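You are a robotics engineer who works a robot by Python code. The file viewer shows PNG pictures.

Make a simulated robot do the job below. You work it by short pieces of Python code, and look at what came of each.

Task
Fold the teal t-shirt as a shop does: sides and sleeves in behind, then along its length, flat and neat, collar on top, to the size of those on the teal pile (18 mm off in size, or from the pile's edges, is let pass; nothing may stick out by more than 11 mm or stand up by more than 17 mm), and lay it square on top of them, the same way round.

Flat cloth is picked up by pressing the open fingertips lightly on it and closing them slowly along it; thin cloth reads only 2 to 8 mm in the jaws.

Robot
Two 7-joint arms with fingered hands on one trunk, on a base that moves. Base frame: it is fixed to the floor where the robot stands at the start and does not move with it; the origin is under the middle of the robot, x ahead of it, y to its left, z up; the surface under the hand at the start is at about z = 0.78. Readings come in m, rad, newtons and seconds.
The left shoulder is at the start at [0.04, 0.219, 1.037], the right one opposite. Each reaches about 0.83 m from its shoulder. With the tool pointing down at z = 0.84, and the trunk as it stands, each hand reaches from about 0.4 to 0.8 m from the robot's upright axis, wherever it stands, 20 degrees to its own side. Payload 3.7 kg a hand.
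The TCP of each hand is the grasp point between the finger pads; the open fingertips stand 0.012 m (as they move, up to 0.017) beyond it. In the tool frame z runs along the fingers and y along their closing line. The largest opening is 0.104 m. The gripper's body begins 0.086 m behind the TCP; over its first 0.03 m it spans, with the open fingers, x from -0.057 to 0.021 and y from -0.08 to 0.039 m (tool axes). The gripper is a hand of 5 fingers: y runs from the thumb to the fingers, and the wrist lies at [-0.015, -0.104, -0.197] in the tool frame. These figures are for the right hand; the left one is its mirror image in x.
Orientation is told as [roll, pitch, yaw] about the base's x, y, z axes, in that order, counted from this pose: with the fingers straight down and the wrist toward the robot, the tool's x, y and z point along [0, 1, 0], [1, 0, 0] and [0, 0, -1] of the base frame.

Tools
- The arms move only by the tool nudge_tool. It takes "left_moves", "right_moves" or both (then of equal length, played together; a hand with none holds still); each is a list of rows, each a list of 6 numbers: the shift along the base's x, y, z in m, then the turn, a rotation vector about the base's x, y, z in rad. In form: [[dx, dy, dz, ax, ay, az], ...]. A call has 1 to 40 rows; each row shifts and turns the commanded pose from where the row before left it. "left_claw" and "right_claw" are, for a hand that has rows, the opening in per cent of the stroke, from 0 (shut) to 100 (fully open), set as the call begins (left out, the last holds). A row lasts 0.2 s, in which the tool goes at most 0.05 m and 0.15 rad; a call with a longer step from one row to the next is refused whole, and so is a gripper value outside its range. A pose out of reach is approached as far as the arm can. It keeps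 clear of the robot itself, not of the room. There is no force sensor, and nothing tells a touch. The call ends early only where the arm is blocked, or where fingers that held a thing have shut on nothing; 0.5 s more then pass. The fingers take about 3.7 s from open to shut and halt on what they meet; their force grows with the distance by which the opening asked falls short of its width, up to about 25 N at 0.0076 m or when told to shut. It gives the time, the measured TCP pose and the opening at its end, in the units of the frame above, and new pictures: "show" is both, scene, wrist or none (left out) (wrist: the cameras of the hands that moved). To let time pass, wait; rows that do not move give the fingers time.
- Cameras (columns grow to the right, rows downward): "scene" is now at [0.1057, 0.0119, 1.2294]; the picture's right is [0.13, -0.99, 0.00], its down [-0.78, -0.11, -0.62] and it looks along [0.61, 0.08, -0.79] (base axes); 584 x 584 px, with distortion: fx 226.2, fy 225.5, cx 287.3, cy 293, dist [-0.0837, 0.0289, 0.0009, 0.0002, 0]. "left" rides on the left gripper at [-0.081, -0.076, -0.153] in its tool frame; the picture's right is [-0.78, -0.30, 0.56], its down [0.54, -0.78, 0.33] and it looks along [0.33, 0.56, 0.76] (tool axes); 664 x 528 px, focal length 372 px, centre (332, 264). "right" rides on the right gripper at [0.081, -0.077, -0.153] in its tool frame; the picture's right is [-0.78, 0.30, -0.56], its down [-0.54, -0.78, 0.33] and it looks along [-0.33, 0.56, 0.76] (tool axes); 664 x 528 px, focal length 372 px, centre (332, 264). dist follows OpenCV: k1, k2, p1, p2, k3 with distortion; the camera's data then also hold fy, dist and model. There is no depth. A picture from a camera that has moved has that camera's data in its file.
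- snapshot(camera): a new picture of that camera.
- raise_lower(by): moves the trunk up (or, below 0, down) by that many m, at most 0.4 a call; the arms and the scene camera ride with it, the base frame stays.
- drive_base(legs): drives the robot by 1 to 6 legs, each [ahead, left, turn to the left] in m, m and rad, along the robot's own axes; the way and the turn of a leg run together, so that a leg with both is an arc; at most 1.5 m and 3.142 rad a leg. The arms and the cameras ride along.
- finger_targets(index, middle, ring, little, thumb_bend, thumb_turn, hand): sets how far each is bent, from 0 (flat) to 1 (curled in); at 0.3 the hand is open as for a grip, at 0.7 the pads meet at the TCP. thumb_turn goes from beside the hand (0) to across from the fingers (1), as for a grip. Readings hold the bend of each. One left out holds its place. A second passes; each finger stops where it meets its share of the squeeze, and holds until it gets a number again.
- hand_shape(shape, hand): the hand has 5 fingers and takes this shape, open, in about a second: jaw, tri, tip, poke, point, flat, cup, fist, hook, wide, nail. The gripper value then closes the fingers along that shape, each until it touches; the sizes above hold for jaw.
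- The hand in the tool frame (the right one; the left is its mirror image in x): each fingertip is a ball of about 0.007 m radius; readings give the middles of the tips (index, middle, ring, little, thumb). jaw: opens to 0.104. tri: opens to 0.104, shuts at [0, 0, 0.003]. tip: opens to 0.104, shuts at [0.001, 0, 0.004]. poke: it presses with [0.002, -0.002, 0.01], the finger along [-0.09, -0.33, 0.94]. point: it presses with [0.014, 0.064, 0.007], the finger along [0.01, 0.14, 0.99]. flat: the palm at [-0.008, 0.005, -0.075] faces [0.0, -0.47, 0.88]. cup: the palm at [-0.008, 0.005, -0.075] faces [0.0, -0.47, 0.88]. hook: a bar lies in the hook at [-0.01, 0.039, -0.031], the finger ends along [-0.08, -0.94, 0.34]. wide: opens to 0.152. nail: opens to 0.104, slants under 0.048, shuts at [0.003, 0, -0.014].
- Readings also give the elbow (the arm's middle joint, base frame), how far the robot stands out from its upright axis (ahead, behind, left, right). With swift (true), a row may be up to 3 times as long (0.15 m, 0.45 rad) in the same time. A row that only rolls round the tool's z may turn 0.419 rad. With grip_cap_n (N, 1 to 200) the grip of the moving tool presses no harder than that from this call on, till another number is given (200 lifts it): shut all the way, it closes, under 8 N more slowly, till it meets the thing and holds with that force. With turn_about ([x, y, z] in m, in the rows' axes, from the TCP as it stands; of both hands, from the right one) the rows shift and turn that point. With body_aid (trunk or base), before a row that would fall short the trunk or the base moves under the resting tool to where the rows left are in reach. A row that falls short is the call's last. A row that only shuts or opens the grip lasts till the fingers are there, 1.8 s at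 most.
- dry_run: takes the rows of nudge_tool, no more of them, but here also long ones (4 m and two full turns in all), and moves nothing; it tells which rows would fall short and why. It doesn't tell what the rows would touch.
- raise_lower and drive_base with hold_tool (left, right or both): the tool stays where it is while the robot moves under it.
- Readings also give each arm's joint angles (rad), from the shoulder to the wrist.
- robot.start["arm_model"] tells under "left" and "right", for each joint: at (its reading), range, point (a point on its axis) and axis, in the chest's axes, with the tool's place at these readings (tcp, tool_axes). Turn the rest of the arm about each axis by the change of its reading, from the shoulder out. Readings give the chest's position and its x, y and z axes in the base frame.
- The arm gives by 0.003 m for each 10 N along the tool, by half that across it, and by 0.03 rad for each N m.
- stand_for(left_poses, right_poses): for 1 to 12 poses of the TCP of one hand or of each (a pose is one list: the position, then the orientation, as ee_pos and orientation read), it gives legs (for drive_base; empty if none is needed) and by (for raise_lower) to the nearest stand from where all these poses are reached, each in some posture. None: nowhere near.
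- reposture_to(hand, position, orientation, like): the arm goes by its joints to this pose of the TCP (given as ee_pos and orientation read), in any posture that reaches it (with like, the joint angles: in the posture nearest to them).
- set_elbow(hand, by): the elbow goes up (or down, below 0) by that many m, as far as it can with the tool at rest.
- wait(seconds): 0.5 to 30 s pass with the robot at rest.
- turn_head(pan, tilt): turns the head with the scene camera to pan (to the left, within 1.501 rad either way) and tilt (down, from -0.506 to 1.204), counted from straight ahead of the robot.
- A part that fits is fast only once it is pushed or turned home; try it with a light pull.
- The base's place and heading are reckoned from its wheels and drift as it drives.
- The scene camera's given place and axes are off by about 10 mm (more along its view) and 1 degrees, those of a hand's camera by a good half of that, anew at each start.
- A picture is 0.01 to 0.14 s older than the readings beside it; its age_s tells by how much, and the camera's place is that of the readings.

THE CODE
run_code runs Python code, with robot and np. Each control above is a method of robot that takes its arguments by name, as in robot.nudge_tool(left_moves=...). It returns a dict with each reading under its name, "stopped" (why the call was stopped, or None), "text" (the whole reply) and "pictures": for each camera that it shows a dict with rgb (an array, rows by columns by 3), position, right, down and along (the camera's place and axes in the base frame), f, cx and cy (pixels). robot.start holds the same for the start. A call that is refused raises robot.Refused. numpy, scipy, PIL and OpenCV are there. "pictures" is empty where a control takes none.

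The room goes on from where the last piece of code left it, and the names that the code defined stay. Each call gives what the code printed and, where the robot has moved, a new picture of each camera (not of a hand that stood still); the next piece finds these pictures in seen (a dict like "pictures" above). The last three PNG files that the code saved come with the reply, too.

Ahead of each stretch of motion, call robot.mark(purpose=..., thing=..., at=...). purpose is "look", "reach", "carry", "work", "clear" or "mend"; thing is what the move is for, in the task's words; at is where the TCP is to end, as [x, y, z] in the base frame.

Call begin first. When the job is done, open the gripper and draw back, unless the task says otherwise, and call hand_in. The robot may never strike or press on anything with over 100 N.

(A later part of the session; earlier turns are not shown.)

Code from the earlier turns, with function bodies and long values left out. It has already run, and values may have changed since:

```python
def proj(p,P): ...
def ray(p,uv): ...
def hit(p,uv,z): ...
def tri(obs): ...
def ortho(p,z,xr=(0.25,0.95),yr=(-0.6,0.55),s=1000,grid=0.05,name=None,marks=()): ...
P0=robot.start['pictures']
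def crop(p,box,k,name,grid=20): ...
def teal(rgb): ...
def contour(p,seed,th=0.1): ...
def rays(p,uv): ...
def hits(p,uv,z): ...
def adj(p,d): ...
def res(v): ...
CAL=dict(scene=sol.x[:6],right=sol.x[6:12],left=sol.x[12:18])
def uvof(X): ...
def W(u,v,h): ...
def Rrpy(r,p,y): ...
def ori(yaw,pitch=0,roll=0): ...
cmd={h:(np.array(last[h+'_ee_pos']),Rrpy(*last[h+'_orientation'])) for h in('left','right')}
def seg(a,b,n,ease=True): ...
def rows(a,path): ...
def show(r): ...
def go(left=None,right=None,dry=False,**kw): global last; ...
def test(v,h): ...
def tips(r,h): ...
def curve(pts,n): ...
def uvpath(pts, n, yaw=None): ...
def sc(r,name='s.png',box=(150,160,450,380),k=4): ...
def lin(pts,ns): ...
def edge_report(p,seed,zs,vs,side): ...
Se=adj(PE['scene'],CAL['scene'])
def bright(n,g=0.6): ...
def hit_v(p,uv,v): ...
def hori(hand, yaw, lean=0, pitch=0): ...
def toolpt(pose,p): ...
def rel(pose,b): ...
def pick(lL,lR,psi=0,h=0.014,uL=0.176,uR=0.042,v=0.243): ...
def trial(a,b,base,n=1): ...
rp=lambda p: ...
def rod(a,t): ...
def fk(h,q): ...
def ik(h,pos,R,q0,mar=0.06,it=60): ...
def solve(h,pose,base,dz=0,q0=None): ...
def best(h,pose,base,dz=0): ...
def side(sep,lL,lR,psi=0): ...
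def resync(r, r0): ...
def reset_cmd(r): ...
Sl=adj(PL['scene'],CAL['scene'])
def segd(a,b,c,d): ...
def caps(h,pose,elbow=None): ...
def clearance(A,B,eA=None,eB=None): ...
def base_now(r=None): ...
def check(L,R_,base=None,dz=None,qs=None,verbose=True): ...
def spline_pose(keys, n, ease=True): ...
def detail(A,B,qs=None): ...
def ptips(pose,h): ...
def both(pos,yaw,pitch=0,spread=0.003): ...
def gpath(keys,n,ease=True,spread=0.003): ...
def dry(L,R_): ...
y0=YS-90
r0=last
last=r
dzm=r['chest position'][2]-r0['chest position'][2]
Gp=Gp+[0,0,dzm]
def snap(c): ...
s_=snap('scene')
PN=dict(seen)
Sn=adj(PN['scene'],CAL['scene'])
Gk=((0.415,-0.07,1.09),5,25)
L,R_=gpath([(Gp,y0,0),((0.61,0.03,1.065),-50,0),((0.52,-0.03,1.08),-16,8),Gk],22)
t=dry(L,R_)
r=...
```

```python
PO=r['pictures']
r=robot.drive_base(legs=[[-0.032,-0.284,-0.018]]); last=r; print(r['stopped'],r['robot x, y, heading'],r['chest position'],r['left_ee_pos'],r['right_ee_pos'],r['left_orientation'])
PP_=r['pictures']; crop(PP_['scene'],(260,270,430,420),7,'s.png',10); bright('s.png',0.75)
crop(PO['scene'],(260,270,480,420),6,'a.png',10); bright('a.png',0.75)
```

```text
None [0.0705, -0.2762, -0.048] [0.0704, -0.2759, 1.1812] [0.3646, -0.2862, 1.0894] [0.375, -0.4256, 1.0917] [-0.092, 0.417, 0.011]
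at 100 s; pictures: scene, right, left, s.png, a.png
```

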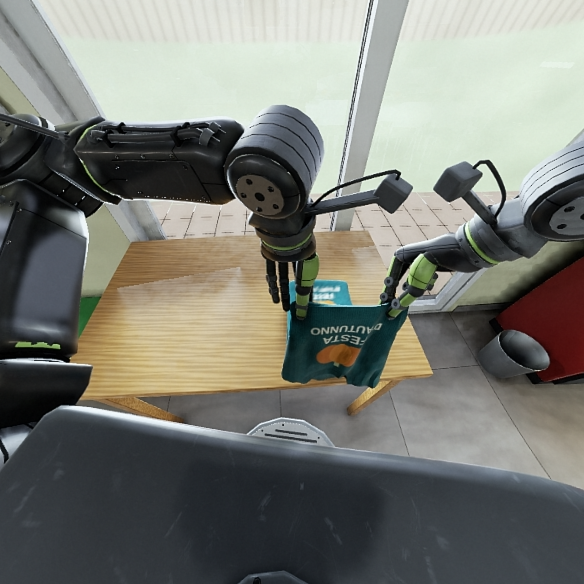

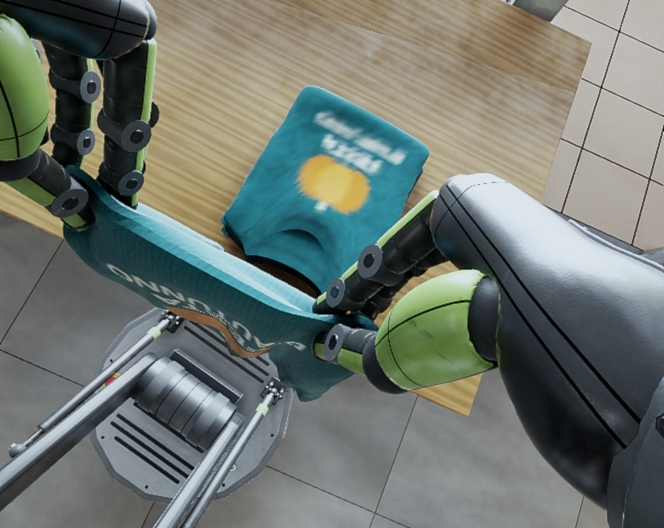

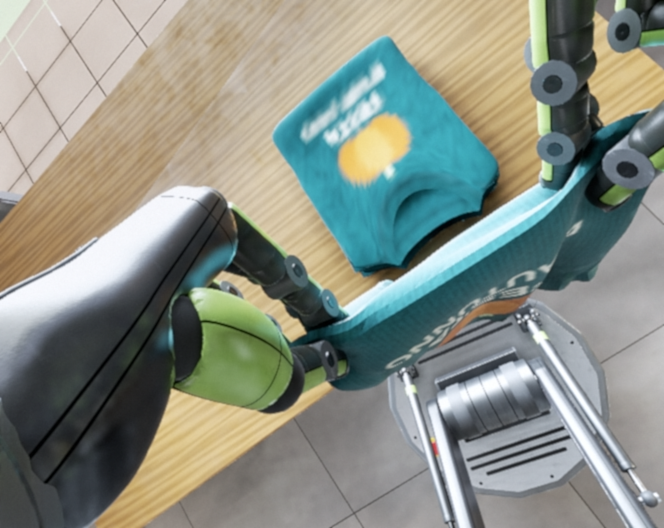

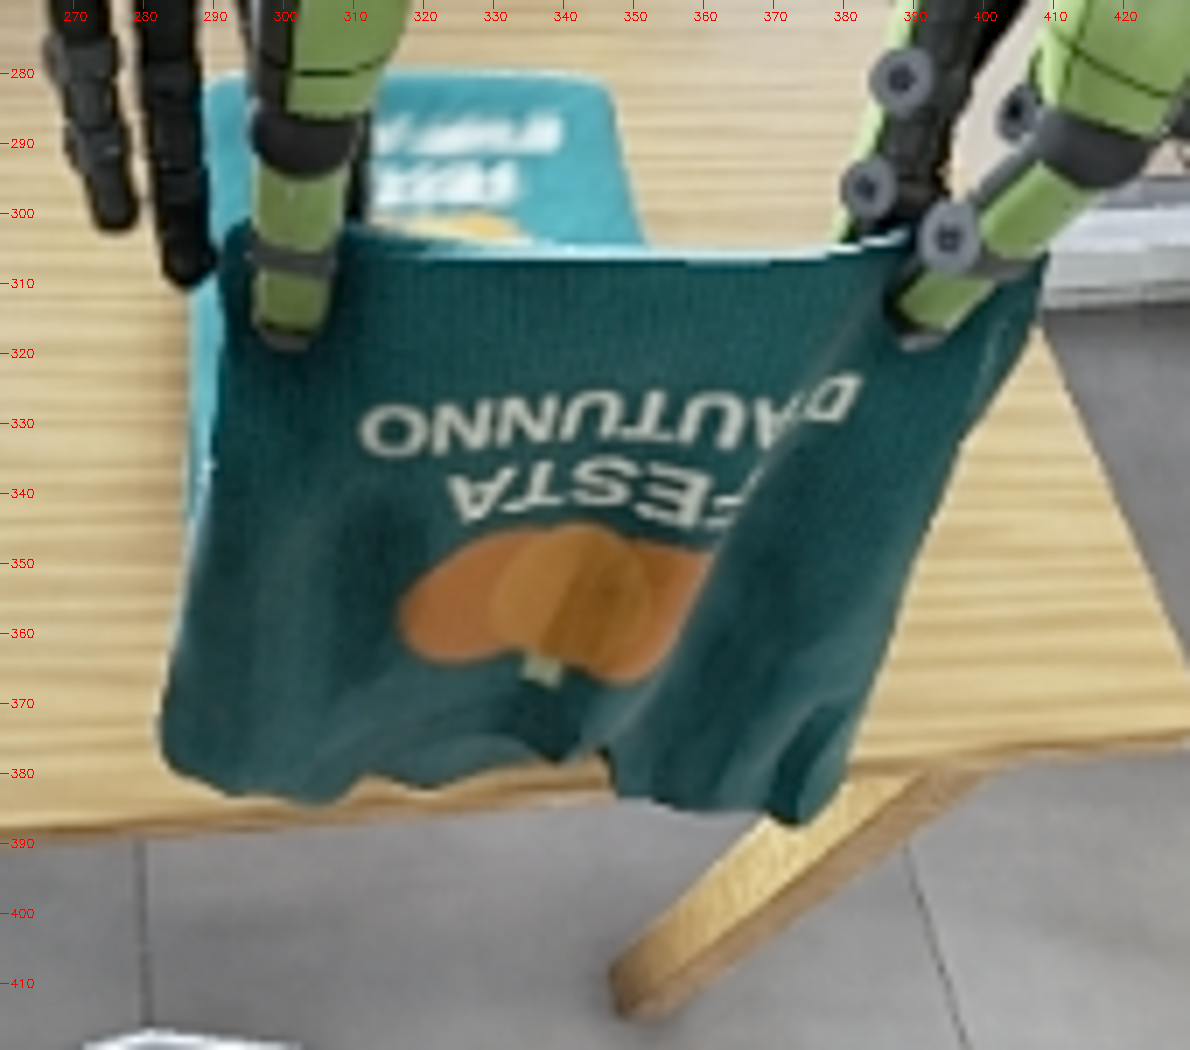

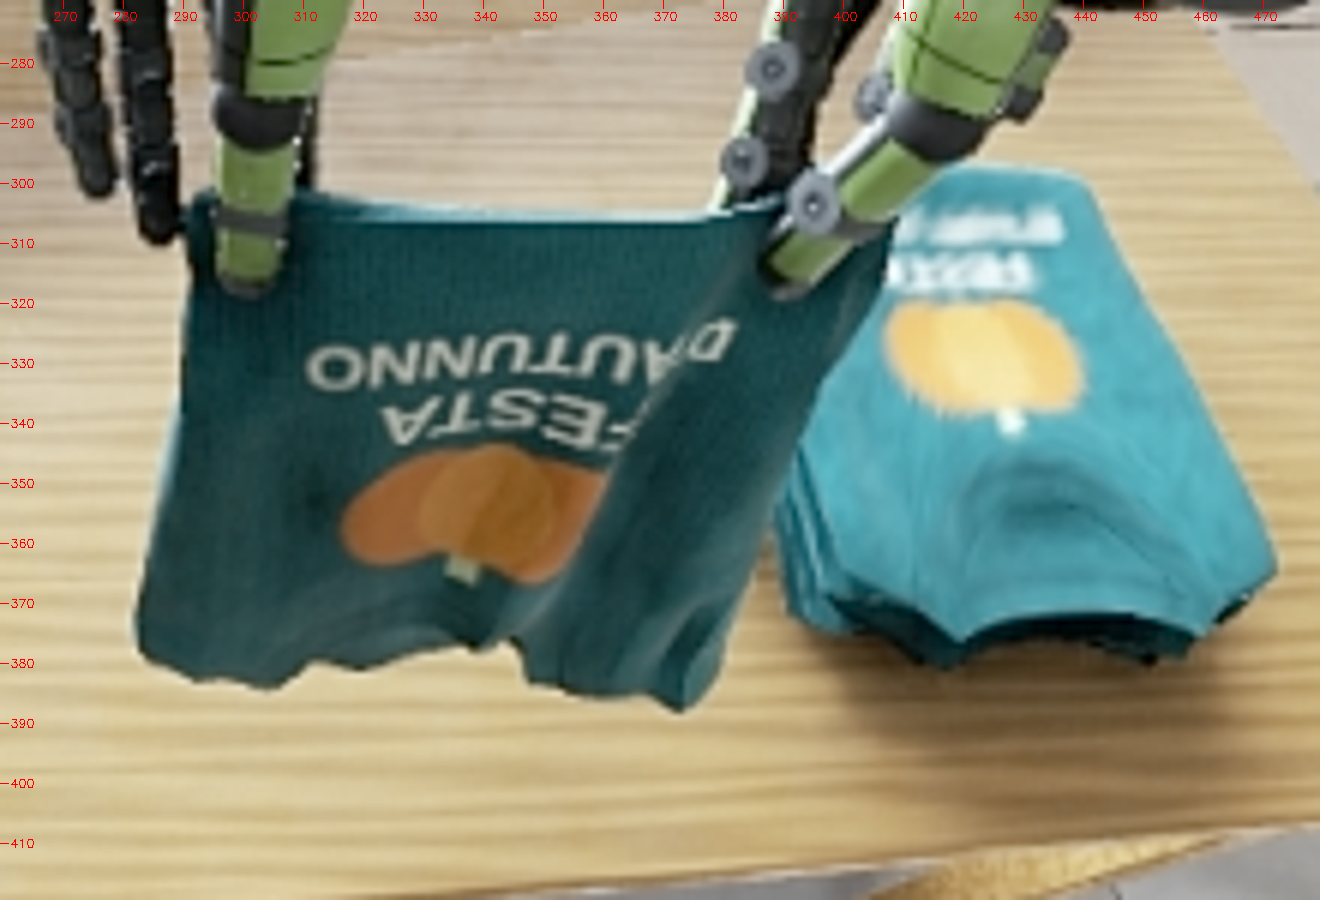

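```python
reset_cmd(last)
def cal(p,k):
    B0=np.array([P0[k][a] for a in('right','down','along')]).T; B=np.array([p[a] for a in('right','down','along')]).T
    M=B@B0.T; return adj(p,np.r_[M@CAL[k][:3],M@CAL[k][3:]])
PQ={k:cal(seen[k],k) for k in seen}
ortho(PQ['left'],0.838,xr=(0.30,0.72),yr=(-0.52,-0.18),s=2200,name='a.png')
ortho(PQ['right'],0.838,xr=(0.30,0.72),yr=(-0.52,-0.18),s=2200,name='b.png')
ortho(PQ['scene'],0.838,xr=(0.30,0.72),yr=(-0.52,-0.18),s=2200,name='c.png')
print(tri([(PQ['left'],(389,172)),(PQ['right'],(321,207))]), hit(PQ['left'],(389,172),0.838),hit(PQ['right'],(321,207),0.838))
def hit_x(p,uv,x):
    d=ray(p,uv); return (p['position']+d*(x-p['position'][0])/d[0]).round(4)
for nm,uv in[('top L',(291,305)),('top R',(409,307)),('mid L',(287,345)),('mid R',(394,342)),('low L',(282,375)),('low R',(381,378)),('low R2',(374,388)),('low L2',(304,384))]:
    print(nm,hit_x(PQ['scene'],uv,0.37),hit_x(PQ['scene'],uv,0.345),hit(PQ['scene'],uv,0.88).round(3))
print(cmd['left'][0],cmd['right'][0])
```

```text
(array([ 0.50908265, -0.34658639,  0.83309933]), [0.001808800100812006, 0.0018088001008119063]) [ 0.50552545 -0.34683314  0.838     ] [ 0.50937398 -0.34697643  0.838     ]
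top L [ 0.37   -0.2661  1.093 ] [ 0.345  -0.2671  1.1284] [ 0.52 -0.26  0.88]
top R [ 0.37   -0.4436  1.1087] [ 0.345  -0.4228  1.1422] [ 0.541 -0.586  0.88 ]
mid L [ 0.37   -0.2609  0.9486] [ 0.345  -0.2625  1.0018] [ 0.402 -0.259  0.88 ]
mid R [ 0.37   -0.4647  0.9941] [ 0.345  -0.4412  1.0417] [ 0.43  -0.521  0.88 ]
low L [ 0.37   -0.2484  0.7543] [ 0.345  -0.2515  0.8314] [ 0.329 -0.254  0.88 ]
low R [ 0.37   -0.5102  0.7876] [ 0.345  -0.4812  0.8606] [ 0.338 -0.473  0.88 ]
low R2 [ 0.37   -0.5208  0.6961] [ 0.345  -0.4905  0.7803] [ 0.315 -0.455  0.88 ]
low L2 [ 0.37   -0.3138  0.6871] [ 0.345  -0.3089  0.7724] [ 0.313 -0.303  0.88 ]
[ 0.3659 -0.2856  1.0884] [ 0.3763 -0.425   1.0907]
at 100 s; pictures: a.png, b.png, c.png
```

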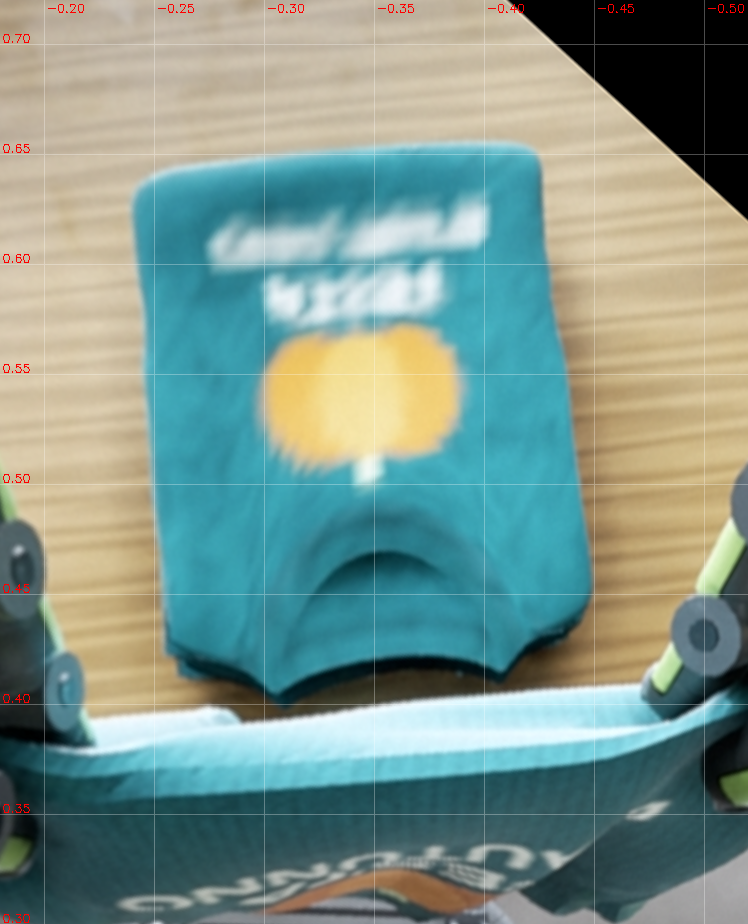

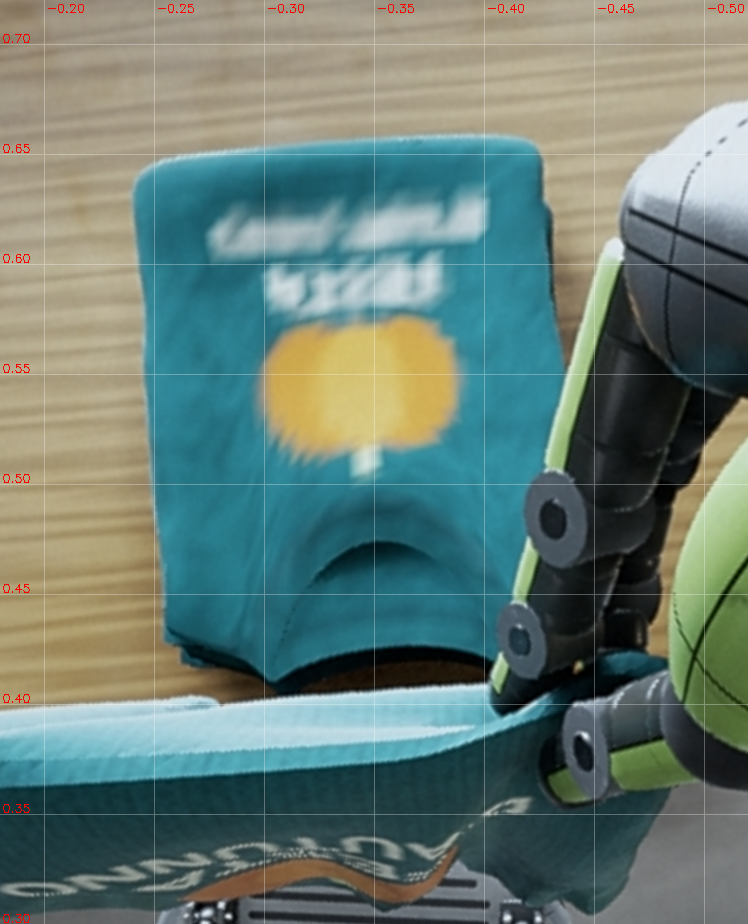

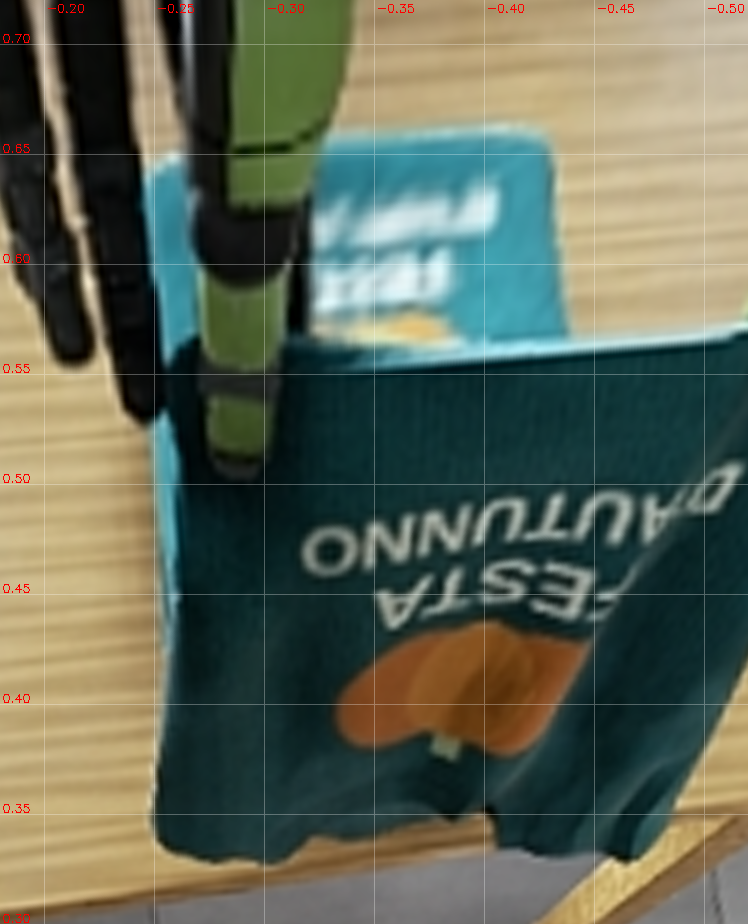

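```python
crop(PQ['right'],(50,150,400,420),3,'a.png'); bright('a.png',0.7)
crop(PQ['left'],(290,90,664,410),3,'b.png'); bright('b.png',0.7)
crop(PN['right'],(40,150,400,490),3,'c.png'); bright('c.png',0.7)
```

```text
at 100 s; pictures: a.png, b.png, c.png
```

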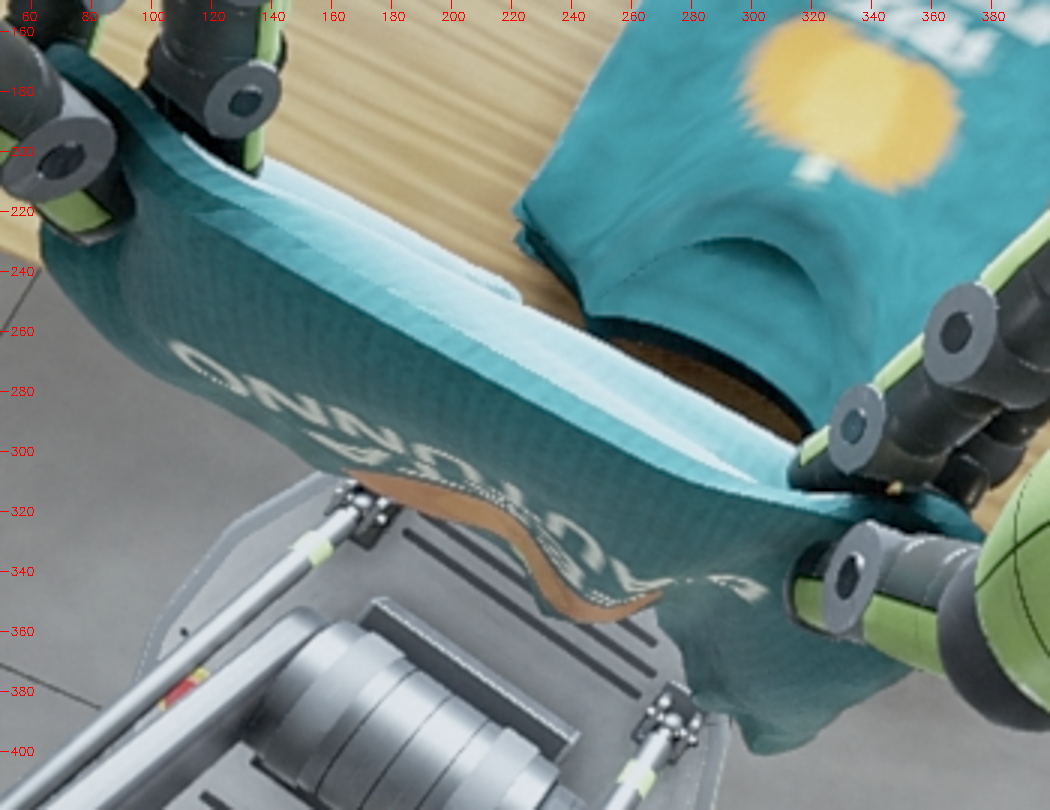

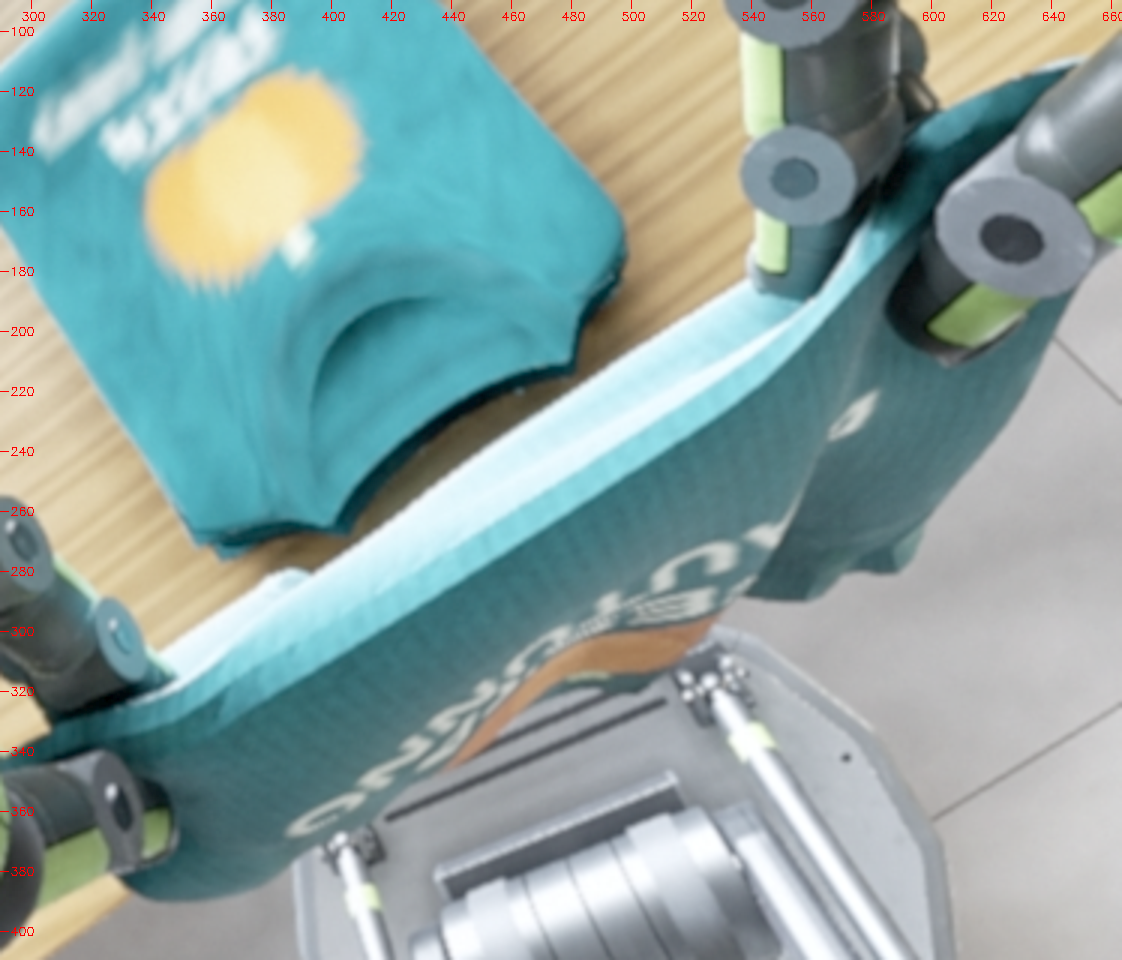

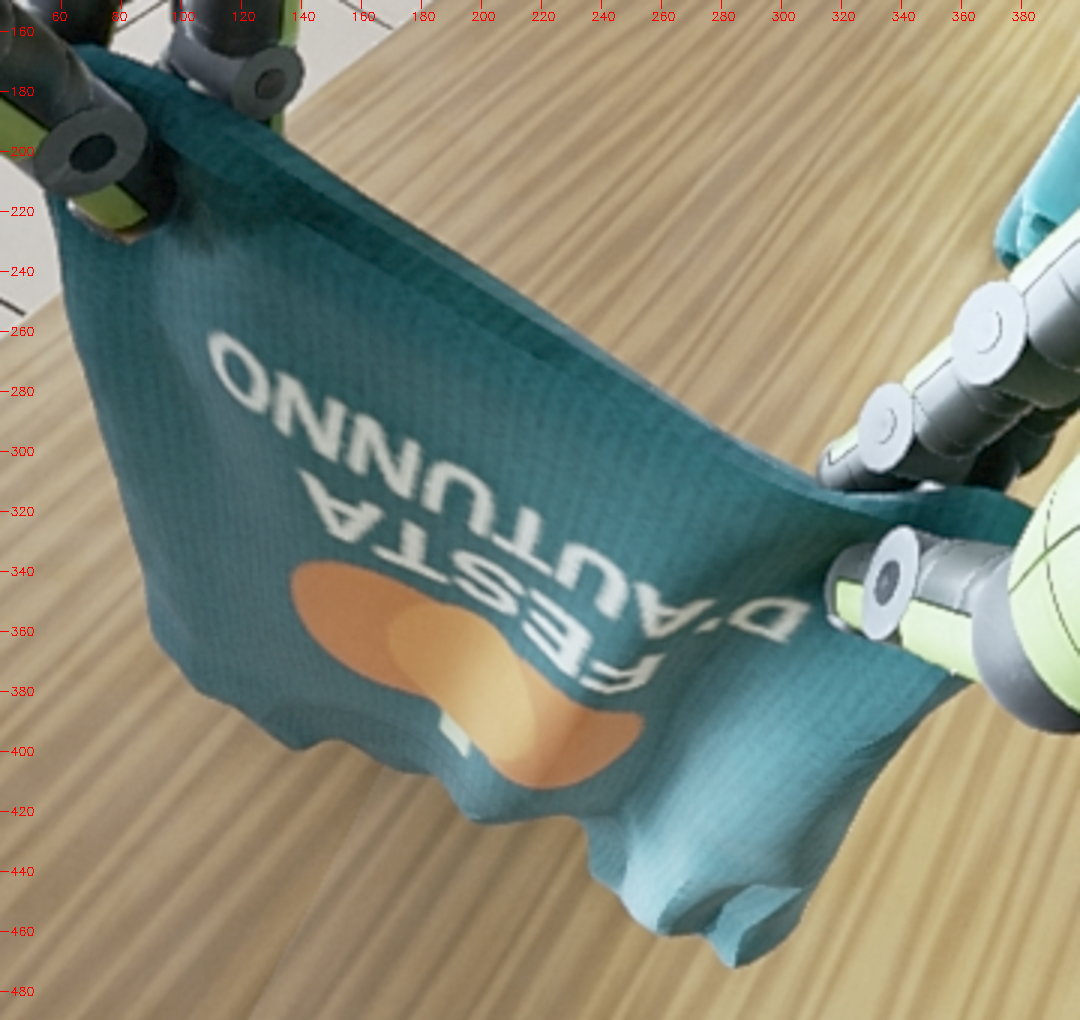

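```python
print('low R',tri([(PQ['scene'],(374,387.5)),(PQ['right'],(307,400)),(PQ['left'],(586,280))]))
print('low R inner',tri([(PQ['scene'],(358,385)),(PQ['right'],(287,389)),(PQ['left'],(556,290))]))
print('stem',tri([(PQ['scene'],(337,366)),(PQ['left'],(487,316))]))
print('D',tri([(PQ['scene'],(379,326)),(PQ['right'],(296,345)),(PQ['left'],(574,228))]))
print('O',tri([(PQ['scene'],(315,331)),(PQ['right'],(116,273)),(PQ['left'],(393,362))]))
Nn={k:cal(PN[k],k) for k in PN}
for nm,a,b in[('far corner',(103,379),(440,437)),('far neck',(138,399),(482,425)),('stem',(189,396),(541,368)),('near neck',(258,461),(600,357)),('near corner',(284,471),(648,352))]:
    X,e=tri([(Nn['right'],a),(Nn['left'],b)]); print(nm,uvof(X).round(4),X[2].round(4),np.round(e,4))
crop(PN['left'],(290,90,664,460),3,'b.png'); bright('b.png',0.7)
```

```text
low R (array([ 0.3124966 , -0.44709469,  0.89412774]), [0.0024254531600653943, 0.003475150411408679, 0.004250059913529173])
low R inner (array([ 0.31433753, -0.4211135 ,  0.89040844]), [0.004511969934426154, 0.004626994255358904, 0.002139812463914369])
stem (array([ 0.32626455, -0.35806383,  0.96656508]), [0.0005384335945151579, 0.0005384335945152318])
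D (array([ 0.35780079, -0.40815532,  1.06983312]), [0.0008087990066896247, 0.0022467822846652438, 0.0014884369048244004])
O (array([ 0.33941201, -0.30506383,  1.07179351]), [0.0008534274252272068, 0.001707419064152152, 0.0016712693401377053])
far corner [0.2173 0.2654] 0.7653 [0.002 0.002]
far neck [0.1677 0.2716] 0.7888 [0.0008 0.0008]
stem [0.0977 0.2786] 0.967 [0.0008 0.0008]
near neck [0.022  0.2465] 0.6553 [0.0026 0.0026]
near corner [-0.0004  0.2649] 0.7561 [0.0065 0.0065]
at 100 s; pictures: b.png
```

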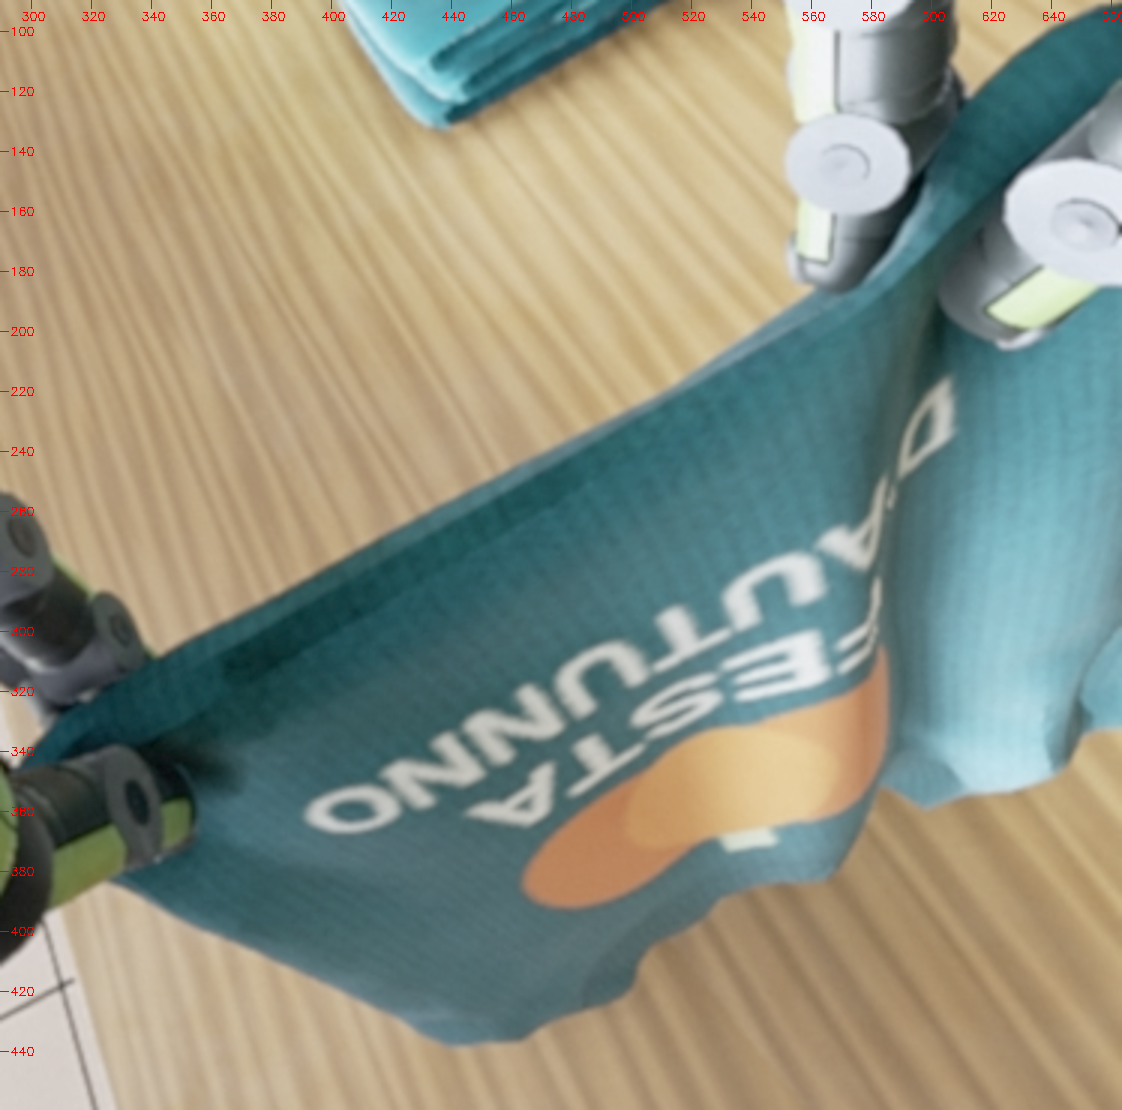

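```python
YP=5.2; Fp=np.array([0.654,-0.3326,0]); Aa=np.array([np.cos(np.radians(YP)),np.sin(np.radians(YP)),0]); Bb=np.array([-Aa[1],Aa[0],0])
def PW(s,t,z): return Fp+s*Aa+t*Bb+np.array([0,0,z])
def st(X): d=np.asarray(X)[...,:2]-Fp[:2]; return np.stack([d@Aa[:2],d@Bb[:2]],-1)
Gc=(cmd['left'][0]+cmd['right'][0])/2; dv=cmd['left'][0]-cmd['right'][0]; yc=np.degrees(np.arctan2(-dv[0],dv[1]))
A,B=both(Gc,4.15,25); print(st(Gc),Gc,yc,(A[0]-cmd['left'][0]).round(4),(B[0]-cmd['right'][0]).round(4),(A[1]*cmd['left'][1].inv()).magnitude(),(B[1]*cmd['right'][1].inv()).magnitude())
T0=0.003
k1=[(Gc,4.15,25),(PW(-0.279,T0,1.035),YP,26),(PW(-0.262,T0,1.013),YP,26),(PW(-0.21,T0,1.005),YP,28),(PW(-0.14,T0,0.975),YP,32)]
k2=[k1[-1],(PW(-0.08,T0,0.927),YP,36),(PW(-0.035,T0,0.886),YP,39)]
L1,R1=gpath(k1,16); L2,R2=gpath(k2,10)
L3,R3=gpath([k2[-1],(PW(-0.022,T0,0.872),YP,40),(PW(0.01,T0,0.89),YP,36)],4)
t=dry(L1+L2+L3,R1+R2+R3); print(t)
if 'every row' in t:
    robot.mark(purpose='carry',thing='teal t-shirt',at=list(R3[1][0]))
    r=go(L1,R1,show='both'); PR={k:cal(p,k) for k,p in r['pictures'].items()}; crop(PR['scene'],(260,250,420,400),7,'s.png',10); bright('s.png',0.75)
```

```text
[-0.28379306  0.00303338] [ 0.3711  -0.3553   1.08955] 4.266673176789374 [-0.0004  0.0001 -0.0002] [ 0.0004 -0.0001  0.0002] 0.005432616126834964 0.0027520435589235425
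every row is in reach
t 104.6 stopped None
left [ 0.5057 -0.2719  0.9747] err mm [-1.5  0.7  1. ] rot [-0.002 -0.004  0.002] gap 0.0 bend [0.71, 0.7, 0.72, 0.72, 0.66, 1.0]
right [ 0.5201 -0.4113  0.9771] err mm [-1.3  0.7  0.8] rot [0.001 0.002 0.004] gap 0.0 bend [0.7, 0.72, 1.0, 1.0, 0.68, 1.0]
at 105 s; pictures: scene, right, left, s.png
```

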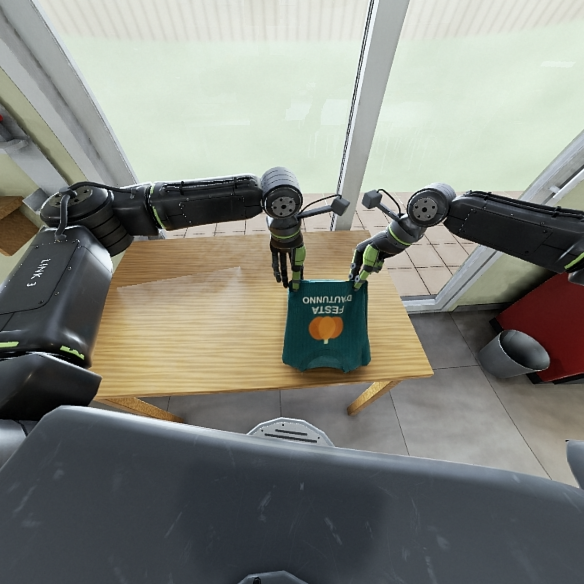

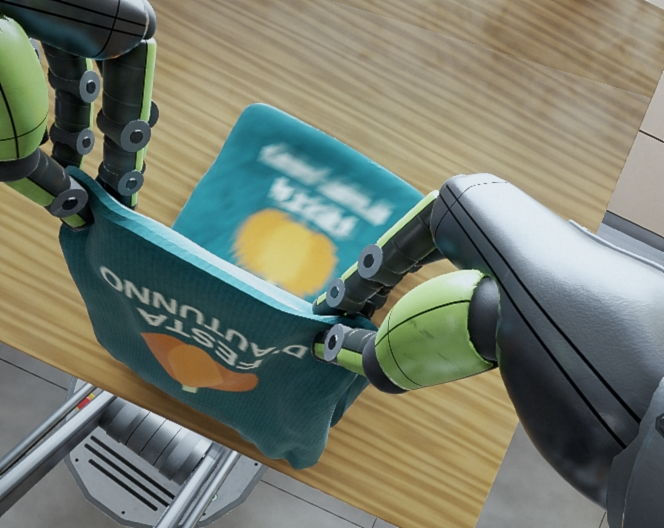

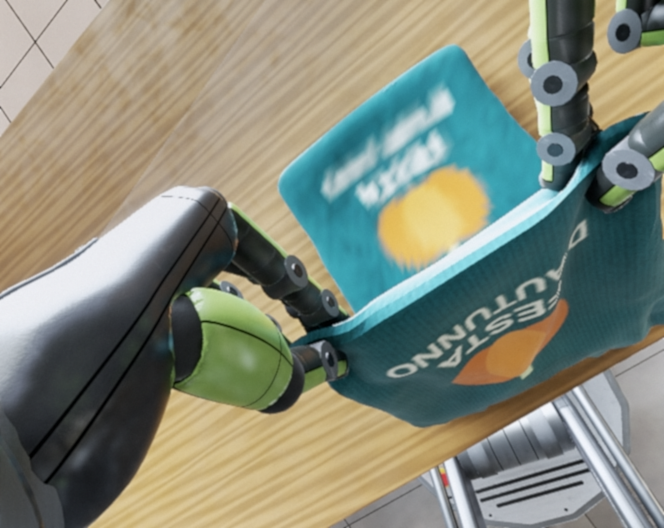

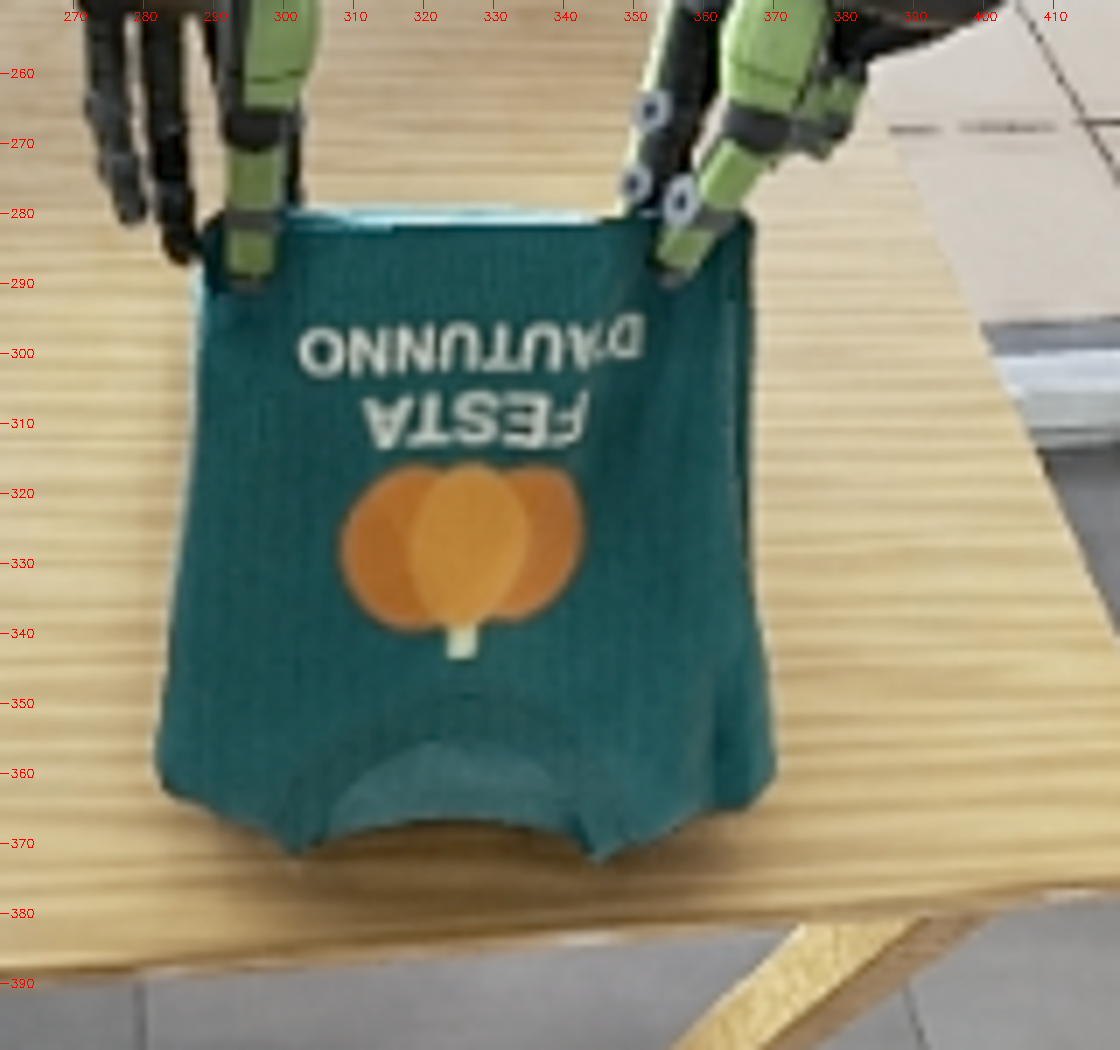

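```python
ortho(PR['left'],0.838,xr=(0.36,0.72),yr=(-0.52,-0.18),s=2200,name='a.png')
print('pile stem/far corners',st(hit(PR['left'],(279,183),0.838)),st(hit(PR['left'],(458,44),0.838)),st(hit(PR['right'],(254,103),0.838)))
r=go(L2,R2,show='both'); PS={k:cal(p,k) for k,p in r['pictures'].items()}; crop(PS['scene'],(260,250,400,380),8,'s.png',10); bright('s.png',0.75)
ortho(PS['scene'],0.86,xr=(0.36,0.72),yr=(-0.52,-0.18),s=2200,name='b.png',marks=[PW(0,0.093,0),PW(0,-0.093,0),PW(-0.23,0.098,0),PW(-0.23,-0.098,0)]);
```

```text
pile stem/far corners [-0.01312814  0.08775828] [-0.01405472 -0.09298385] [-0.00539811  0.08567754]
t 107.8 stopped None
left [ 0.6107 -0.2622  0.8855] err mm [-0.9  0.9  0.7] rot [-0.003  0.001  0.006] gap 0.0 bend [0.71, 0.7, 0.72, 0.72, 0.66, 1.0]
right [ 0.6254 -0.4024  0.8891] err mm [-0.7  0.   1.9] rot [0.    0.004 0.001] gap 0.0 bend [0.7, 0.72, 1.0, 1.0, 0.68, 1.0]
at 108 s; pictures: scene, right, left, a.png, s.png, b.png
```

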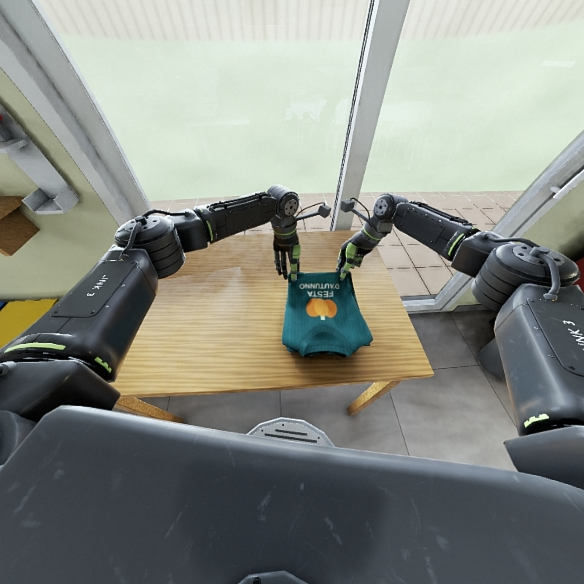

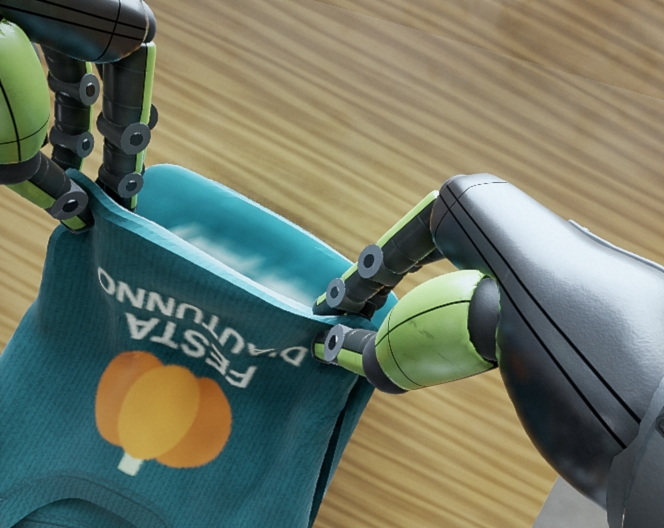

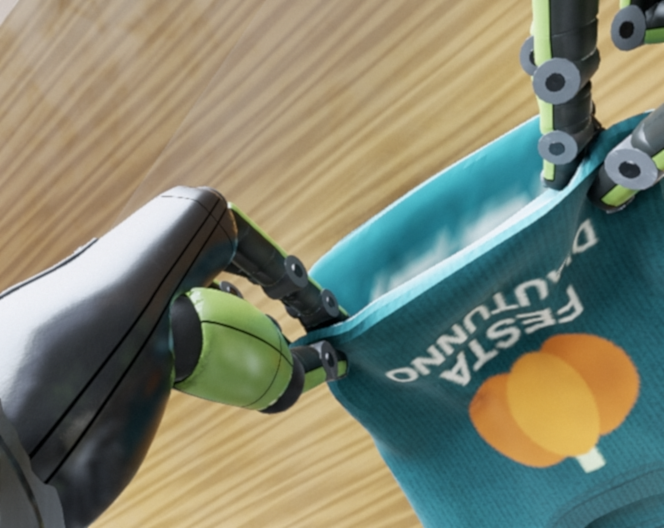

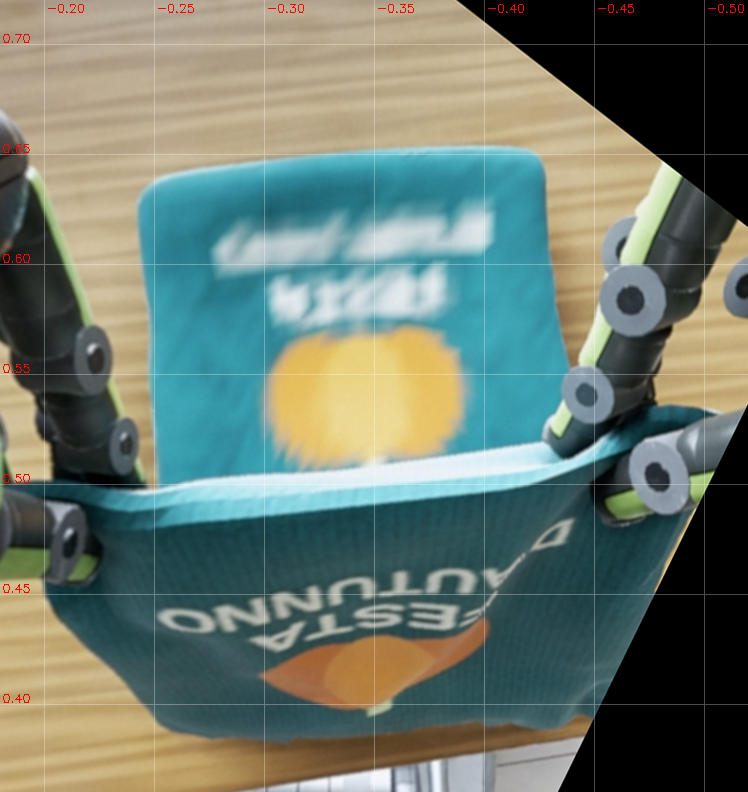

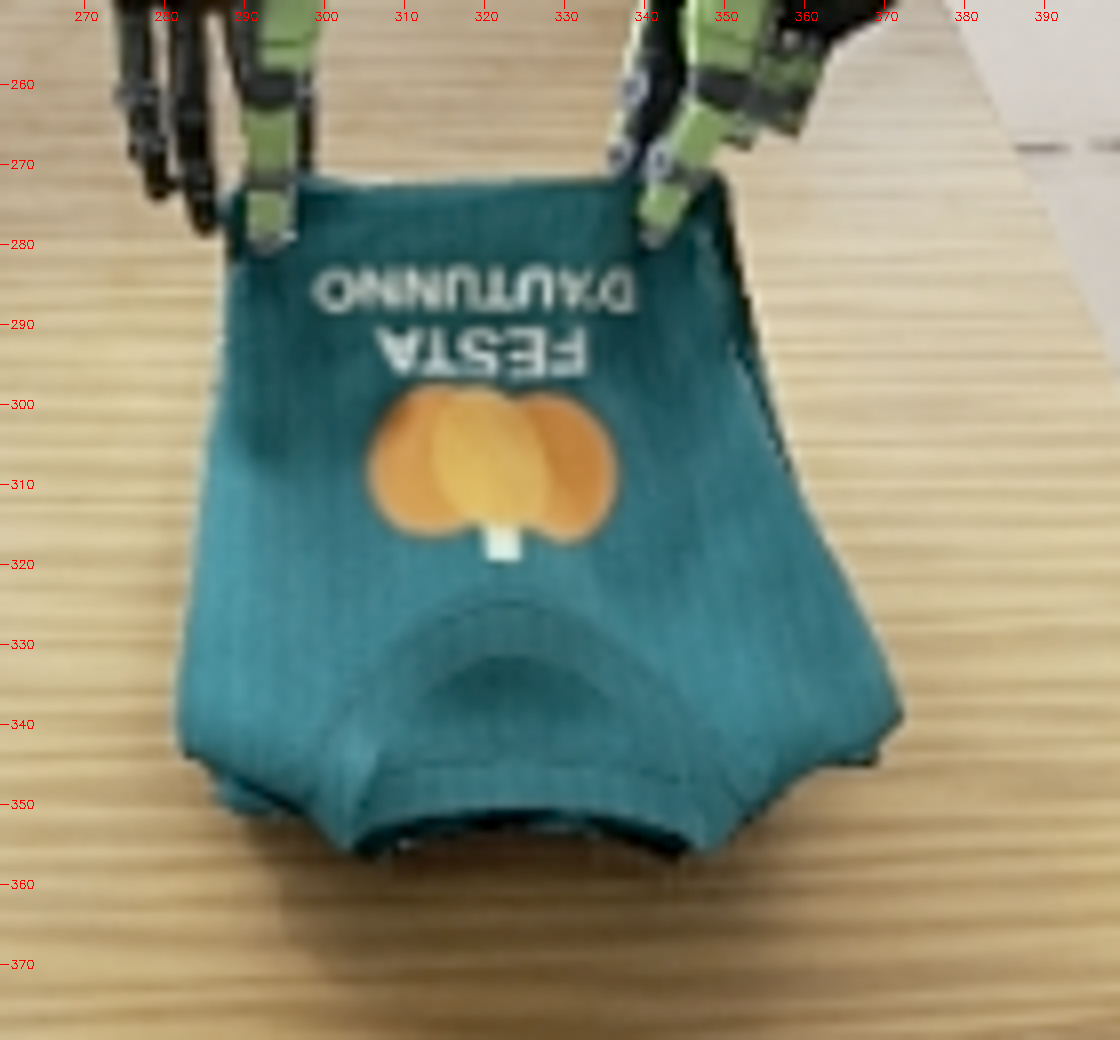

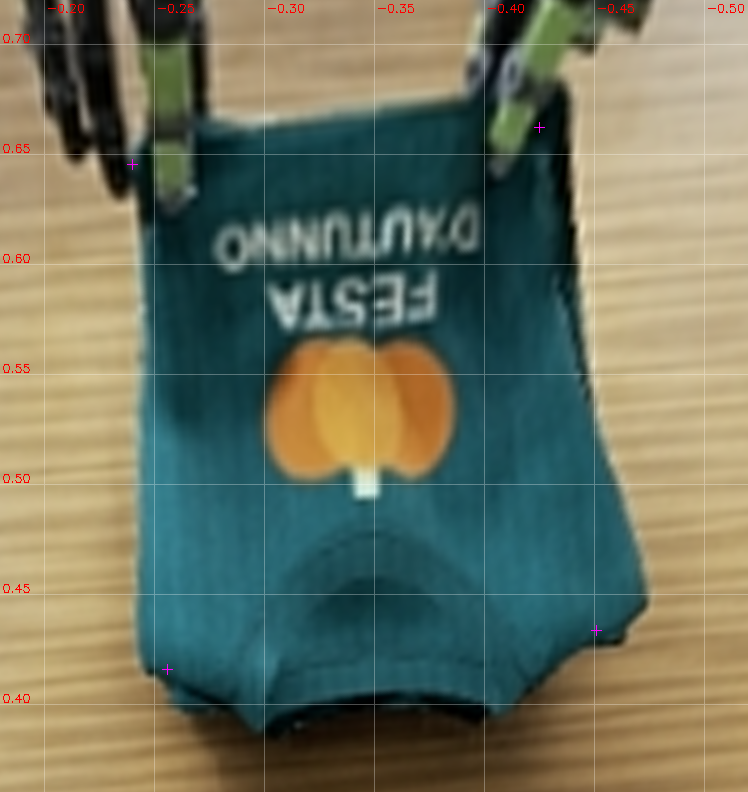

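```python
La,Ra=gpath([k2[-1],(PW(-0.019,T0,0.873),YP,40)],4)
Lb,Rb=gpath([(PW(-0.019,T0,0.873),YP,40),(PW(-0.008,T0,0.874),YP,39),(PW(0.026,T0,0.879),YP,33),(PW(0.03,T0,0.93),YP,25)],12,ease=True)
t=dry(La+Lb,Ra+Rb); print(t)
if 'every row' in t:
    r=go(La,Ra)
    robot.mark(purpose='clear',thing='teal t-shirt',at=list(Rb[-1][0]))
    r=go(Lb,Rb,left_claw=32,right_claw=32,show='both'); PT={k:cal(p,k) for k,p in r['pictures'].items()}; crop(PT['scene'],(260,250,400,380),8,'s.png',10); bright('s.png',0.75)
    PM_=[PW(0,0.093,0),PW(0,-0.093,0),PW(-0.23,0.098,0),PW(-0.23,-0.098,0)]
    ortho(PT['scene'],0.865,xr=(0.36,0.72),yr=(-0.52,-0.18),s=2200,name='b.png',marks=PM_)
```

```text
every row is in reach
t 112.5 stopped None
left [ 0.6266 -0.2609  0.8719] err mm [-1.   0.8  0.1] rot [-0.001 -0.005 -0.003] gap 0.0 bend [0.71, 0.7, 0.72, 0.72, 0.66, 1.0]
right [ 0.6412 -0.4009  0.8754] err mm [-0.9  0.1  1.2] rot [ 0.    -0.002  0.003] gap 0.0 bend [0.7, 0.72, 1.0, 1.0, 0.68, 1.0]
t 116.1 stopped None
left [ 0.6754 -0.2567  0.9296] err mm [-1.3  0.5  1. ] rot [-0.002  0.001  0.002] gap 0.0336 bend [0.57, 0.57, 0.58, 0.57, 0.57, 1.0]
right [ 0.6889 -0.396   0.9321] err mm [-1.6  0.6  0.7] rot [-0.     0.     0.001] gap 0.0352 bend [0.57, 0.57, 0.95, 0.96, 0.56, 1.0]
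at 116 s; pictures: scene, right, left, s.png, b.png
```

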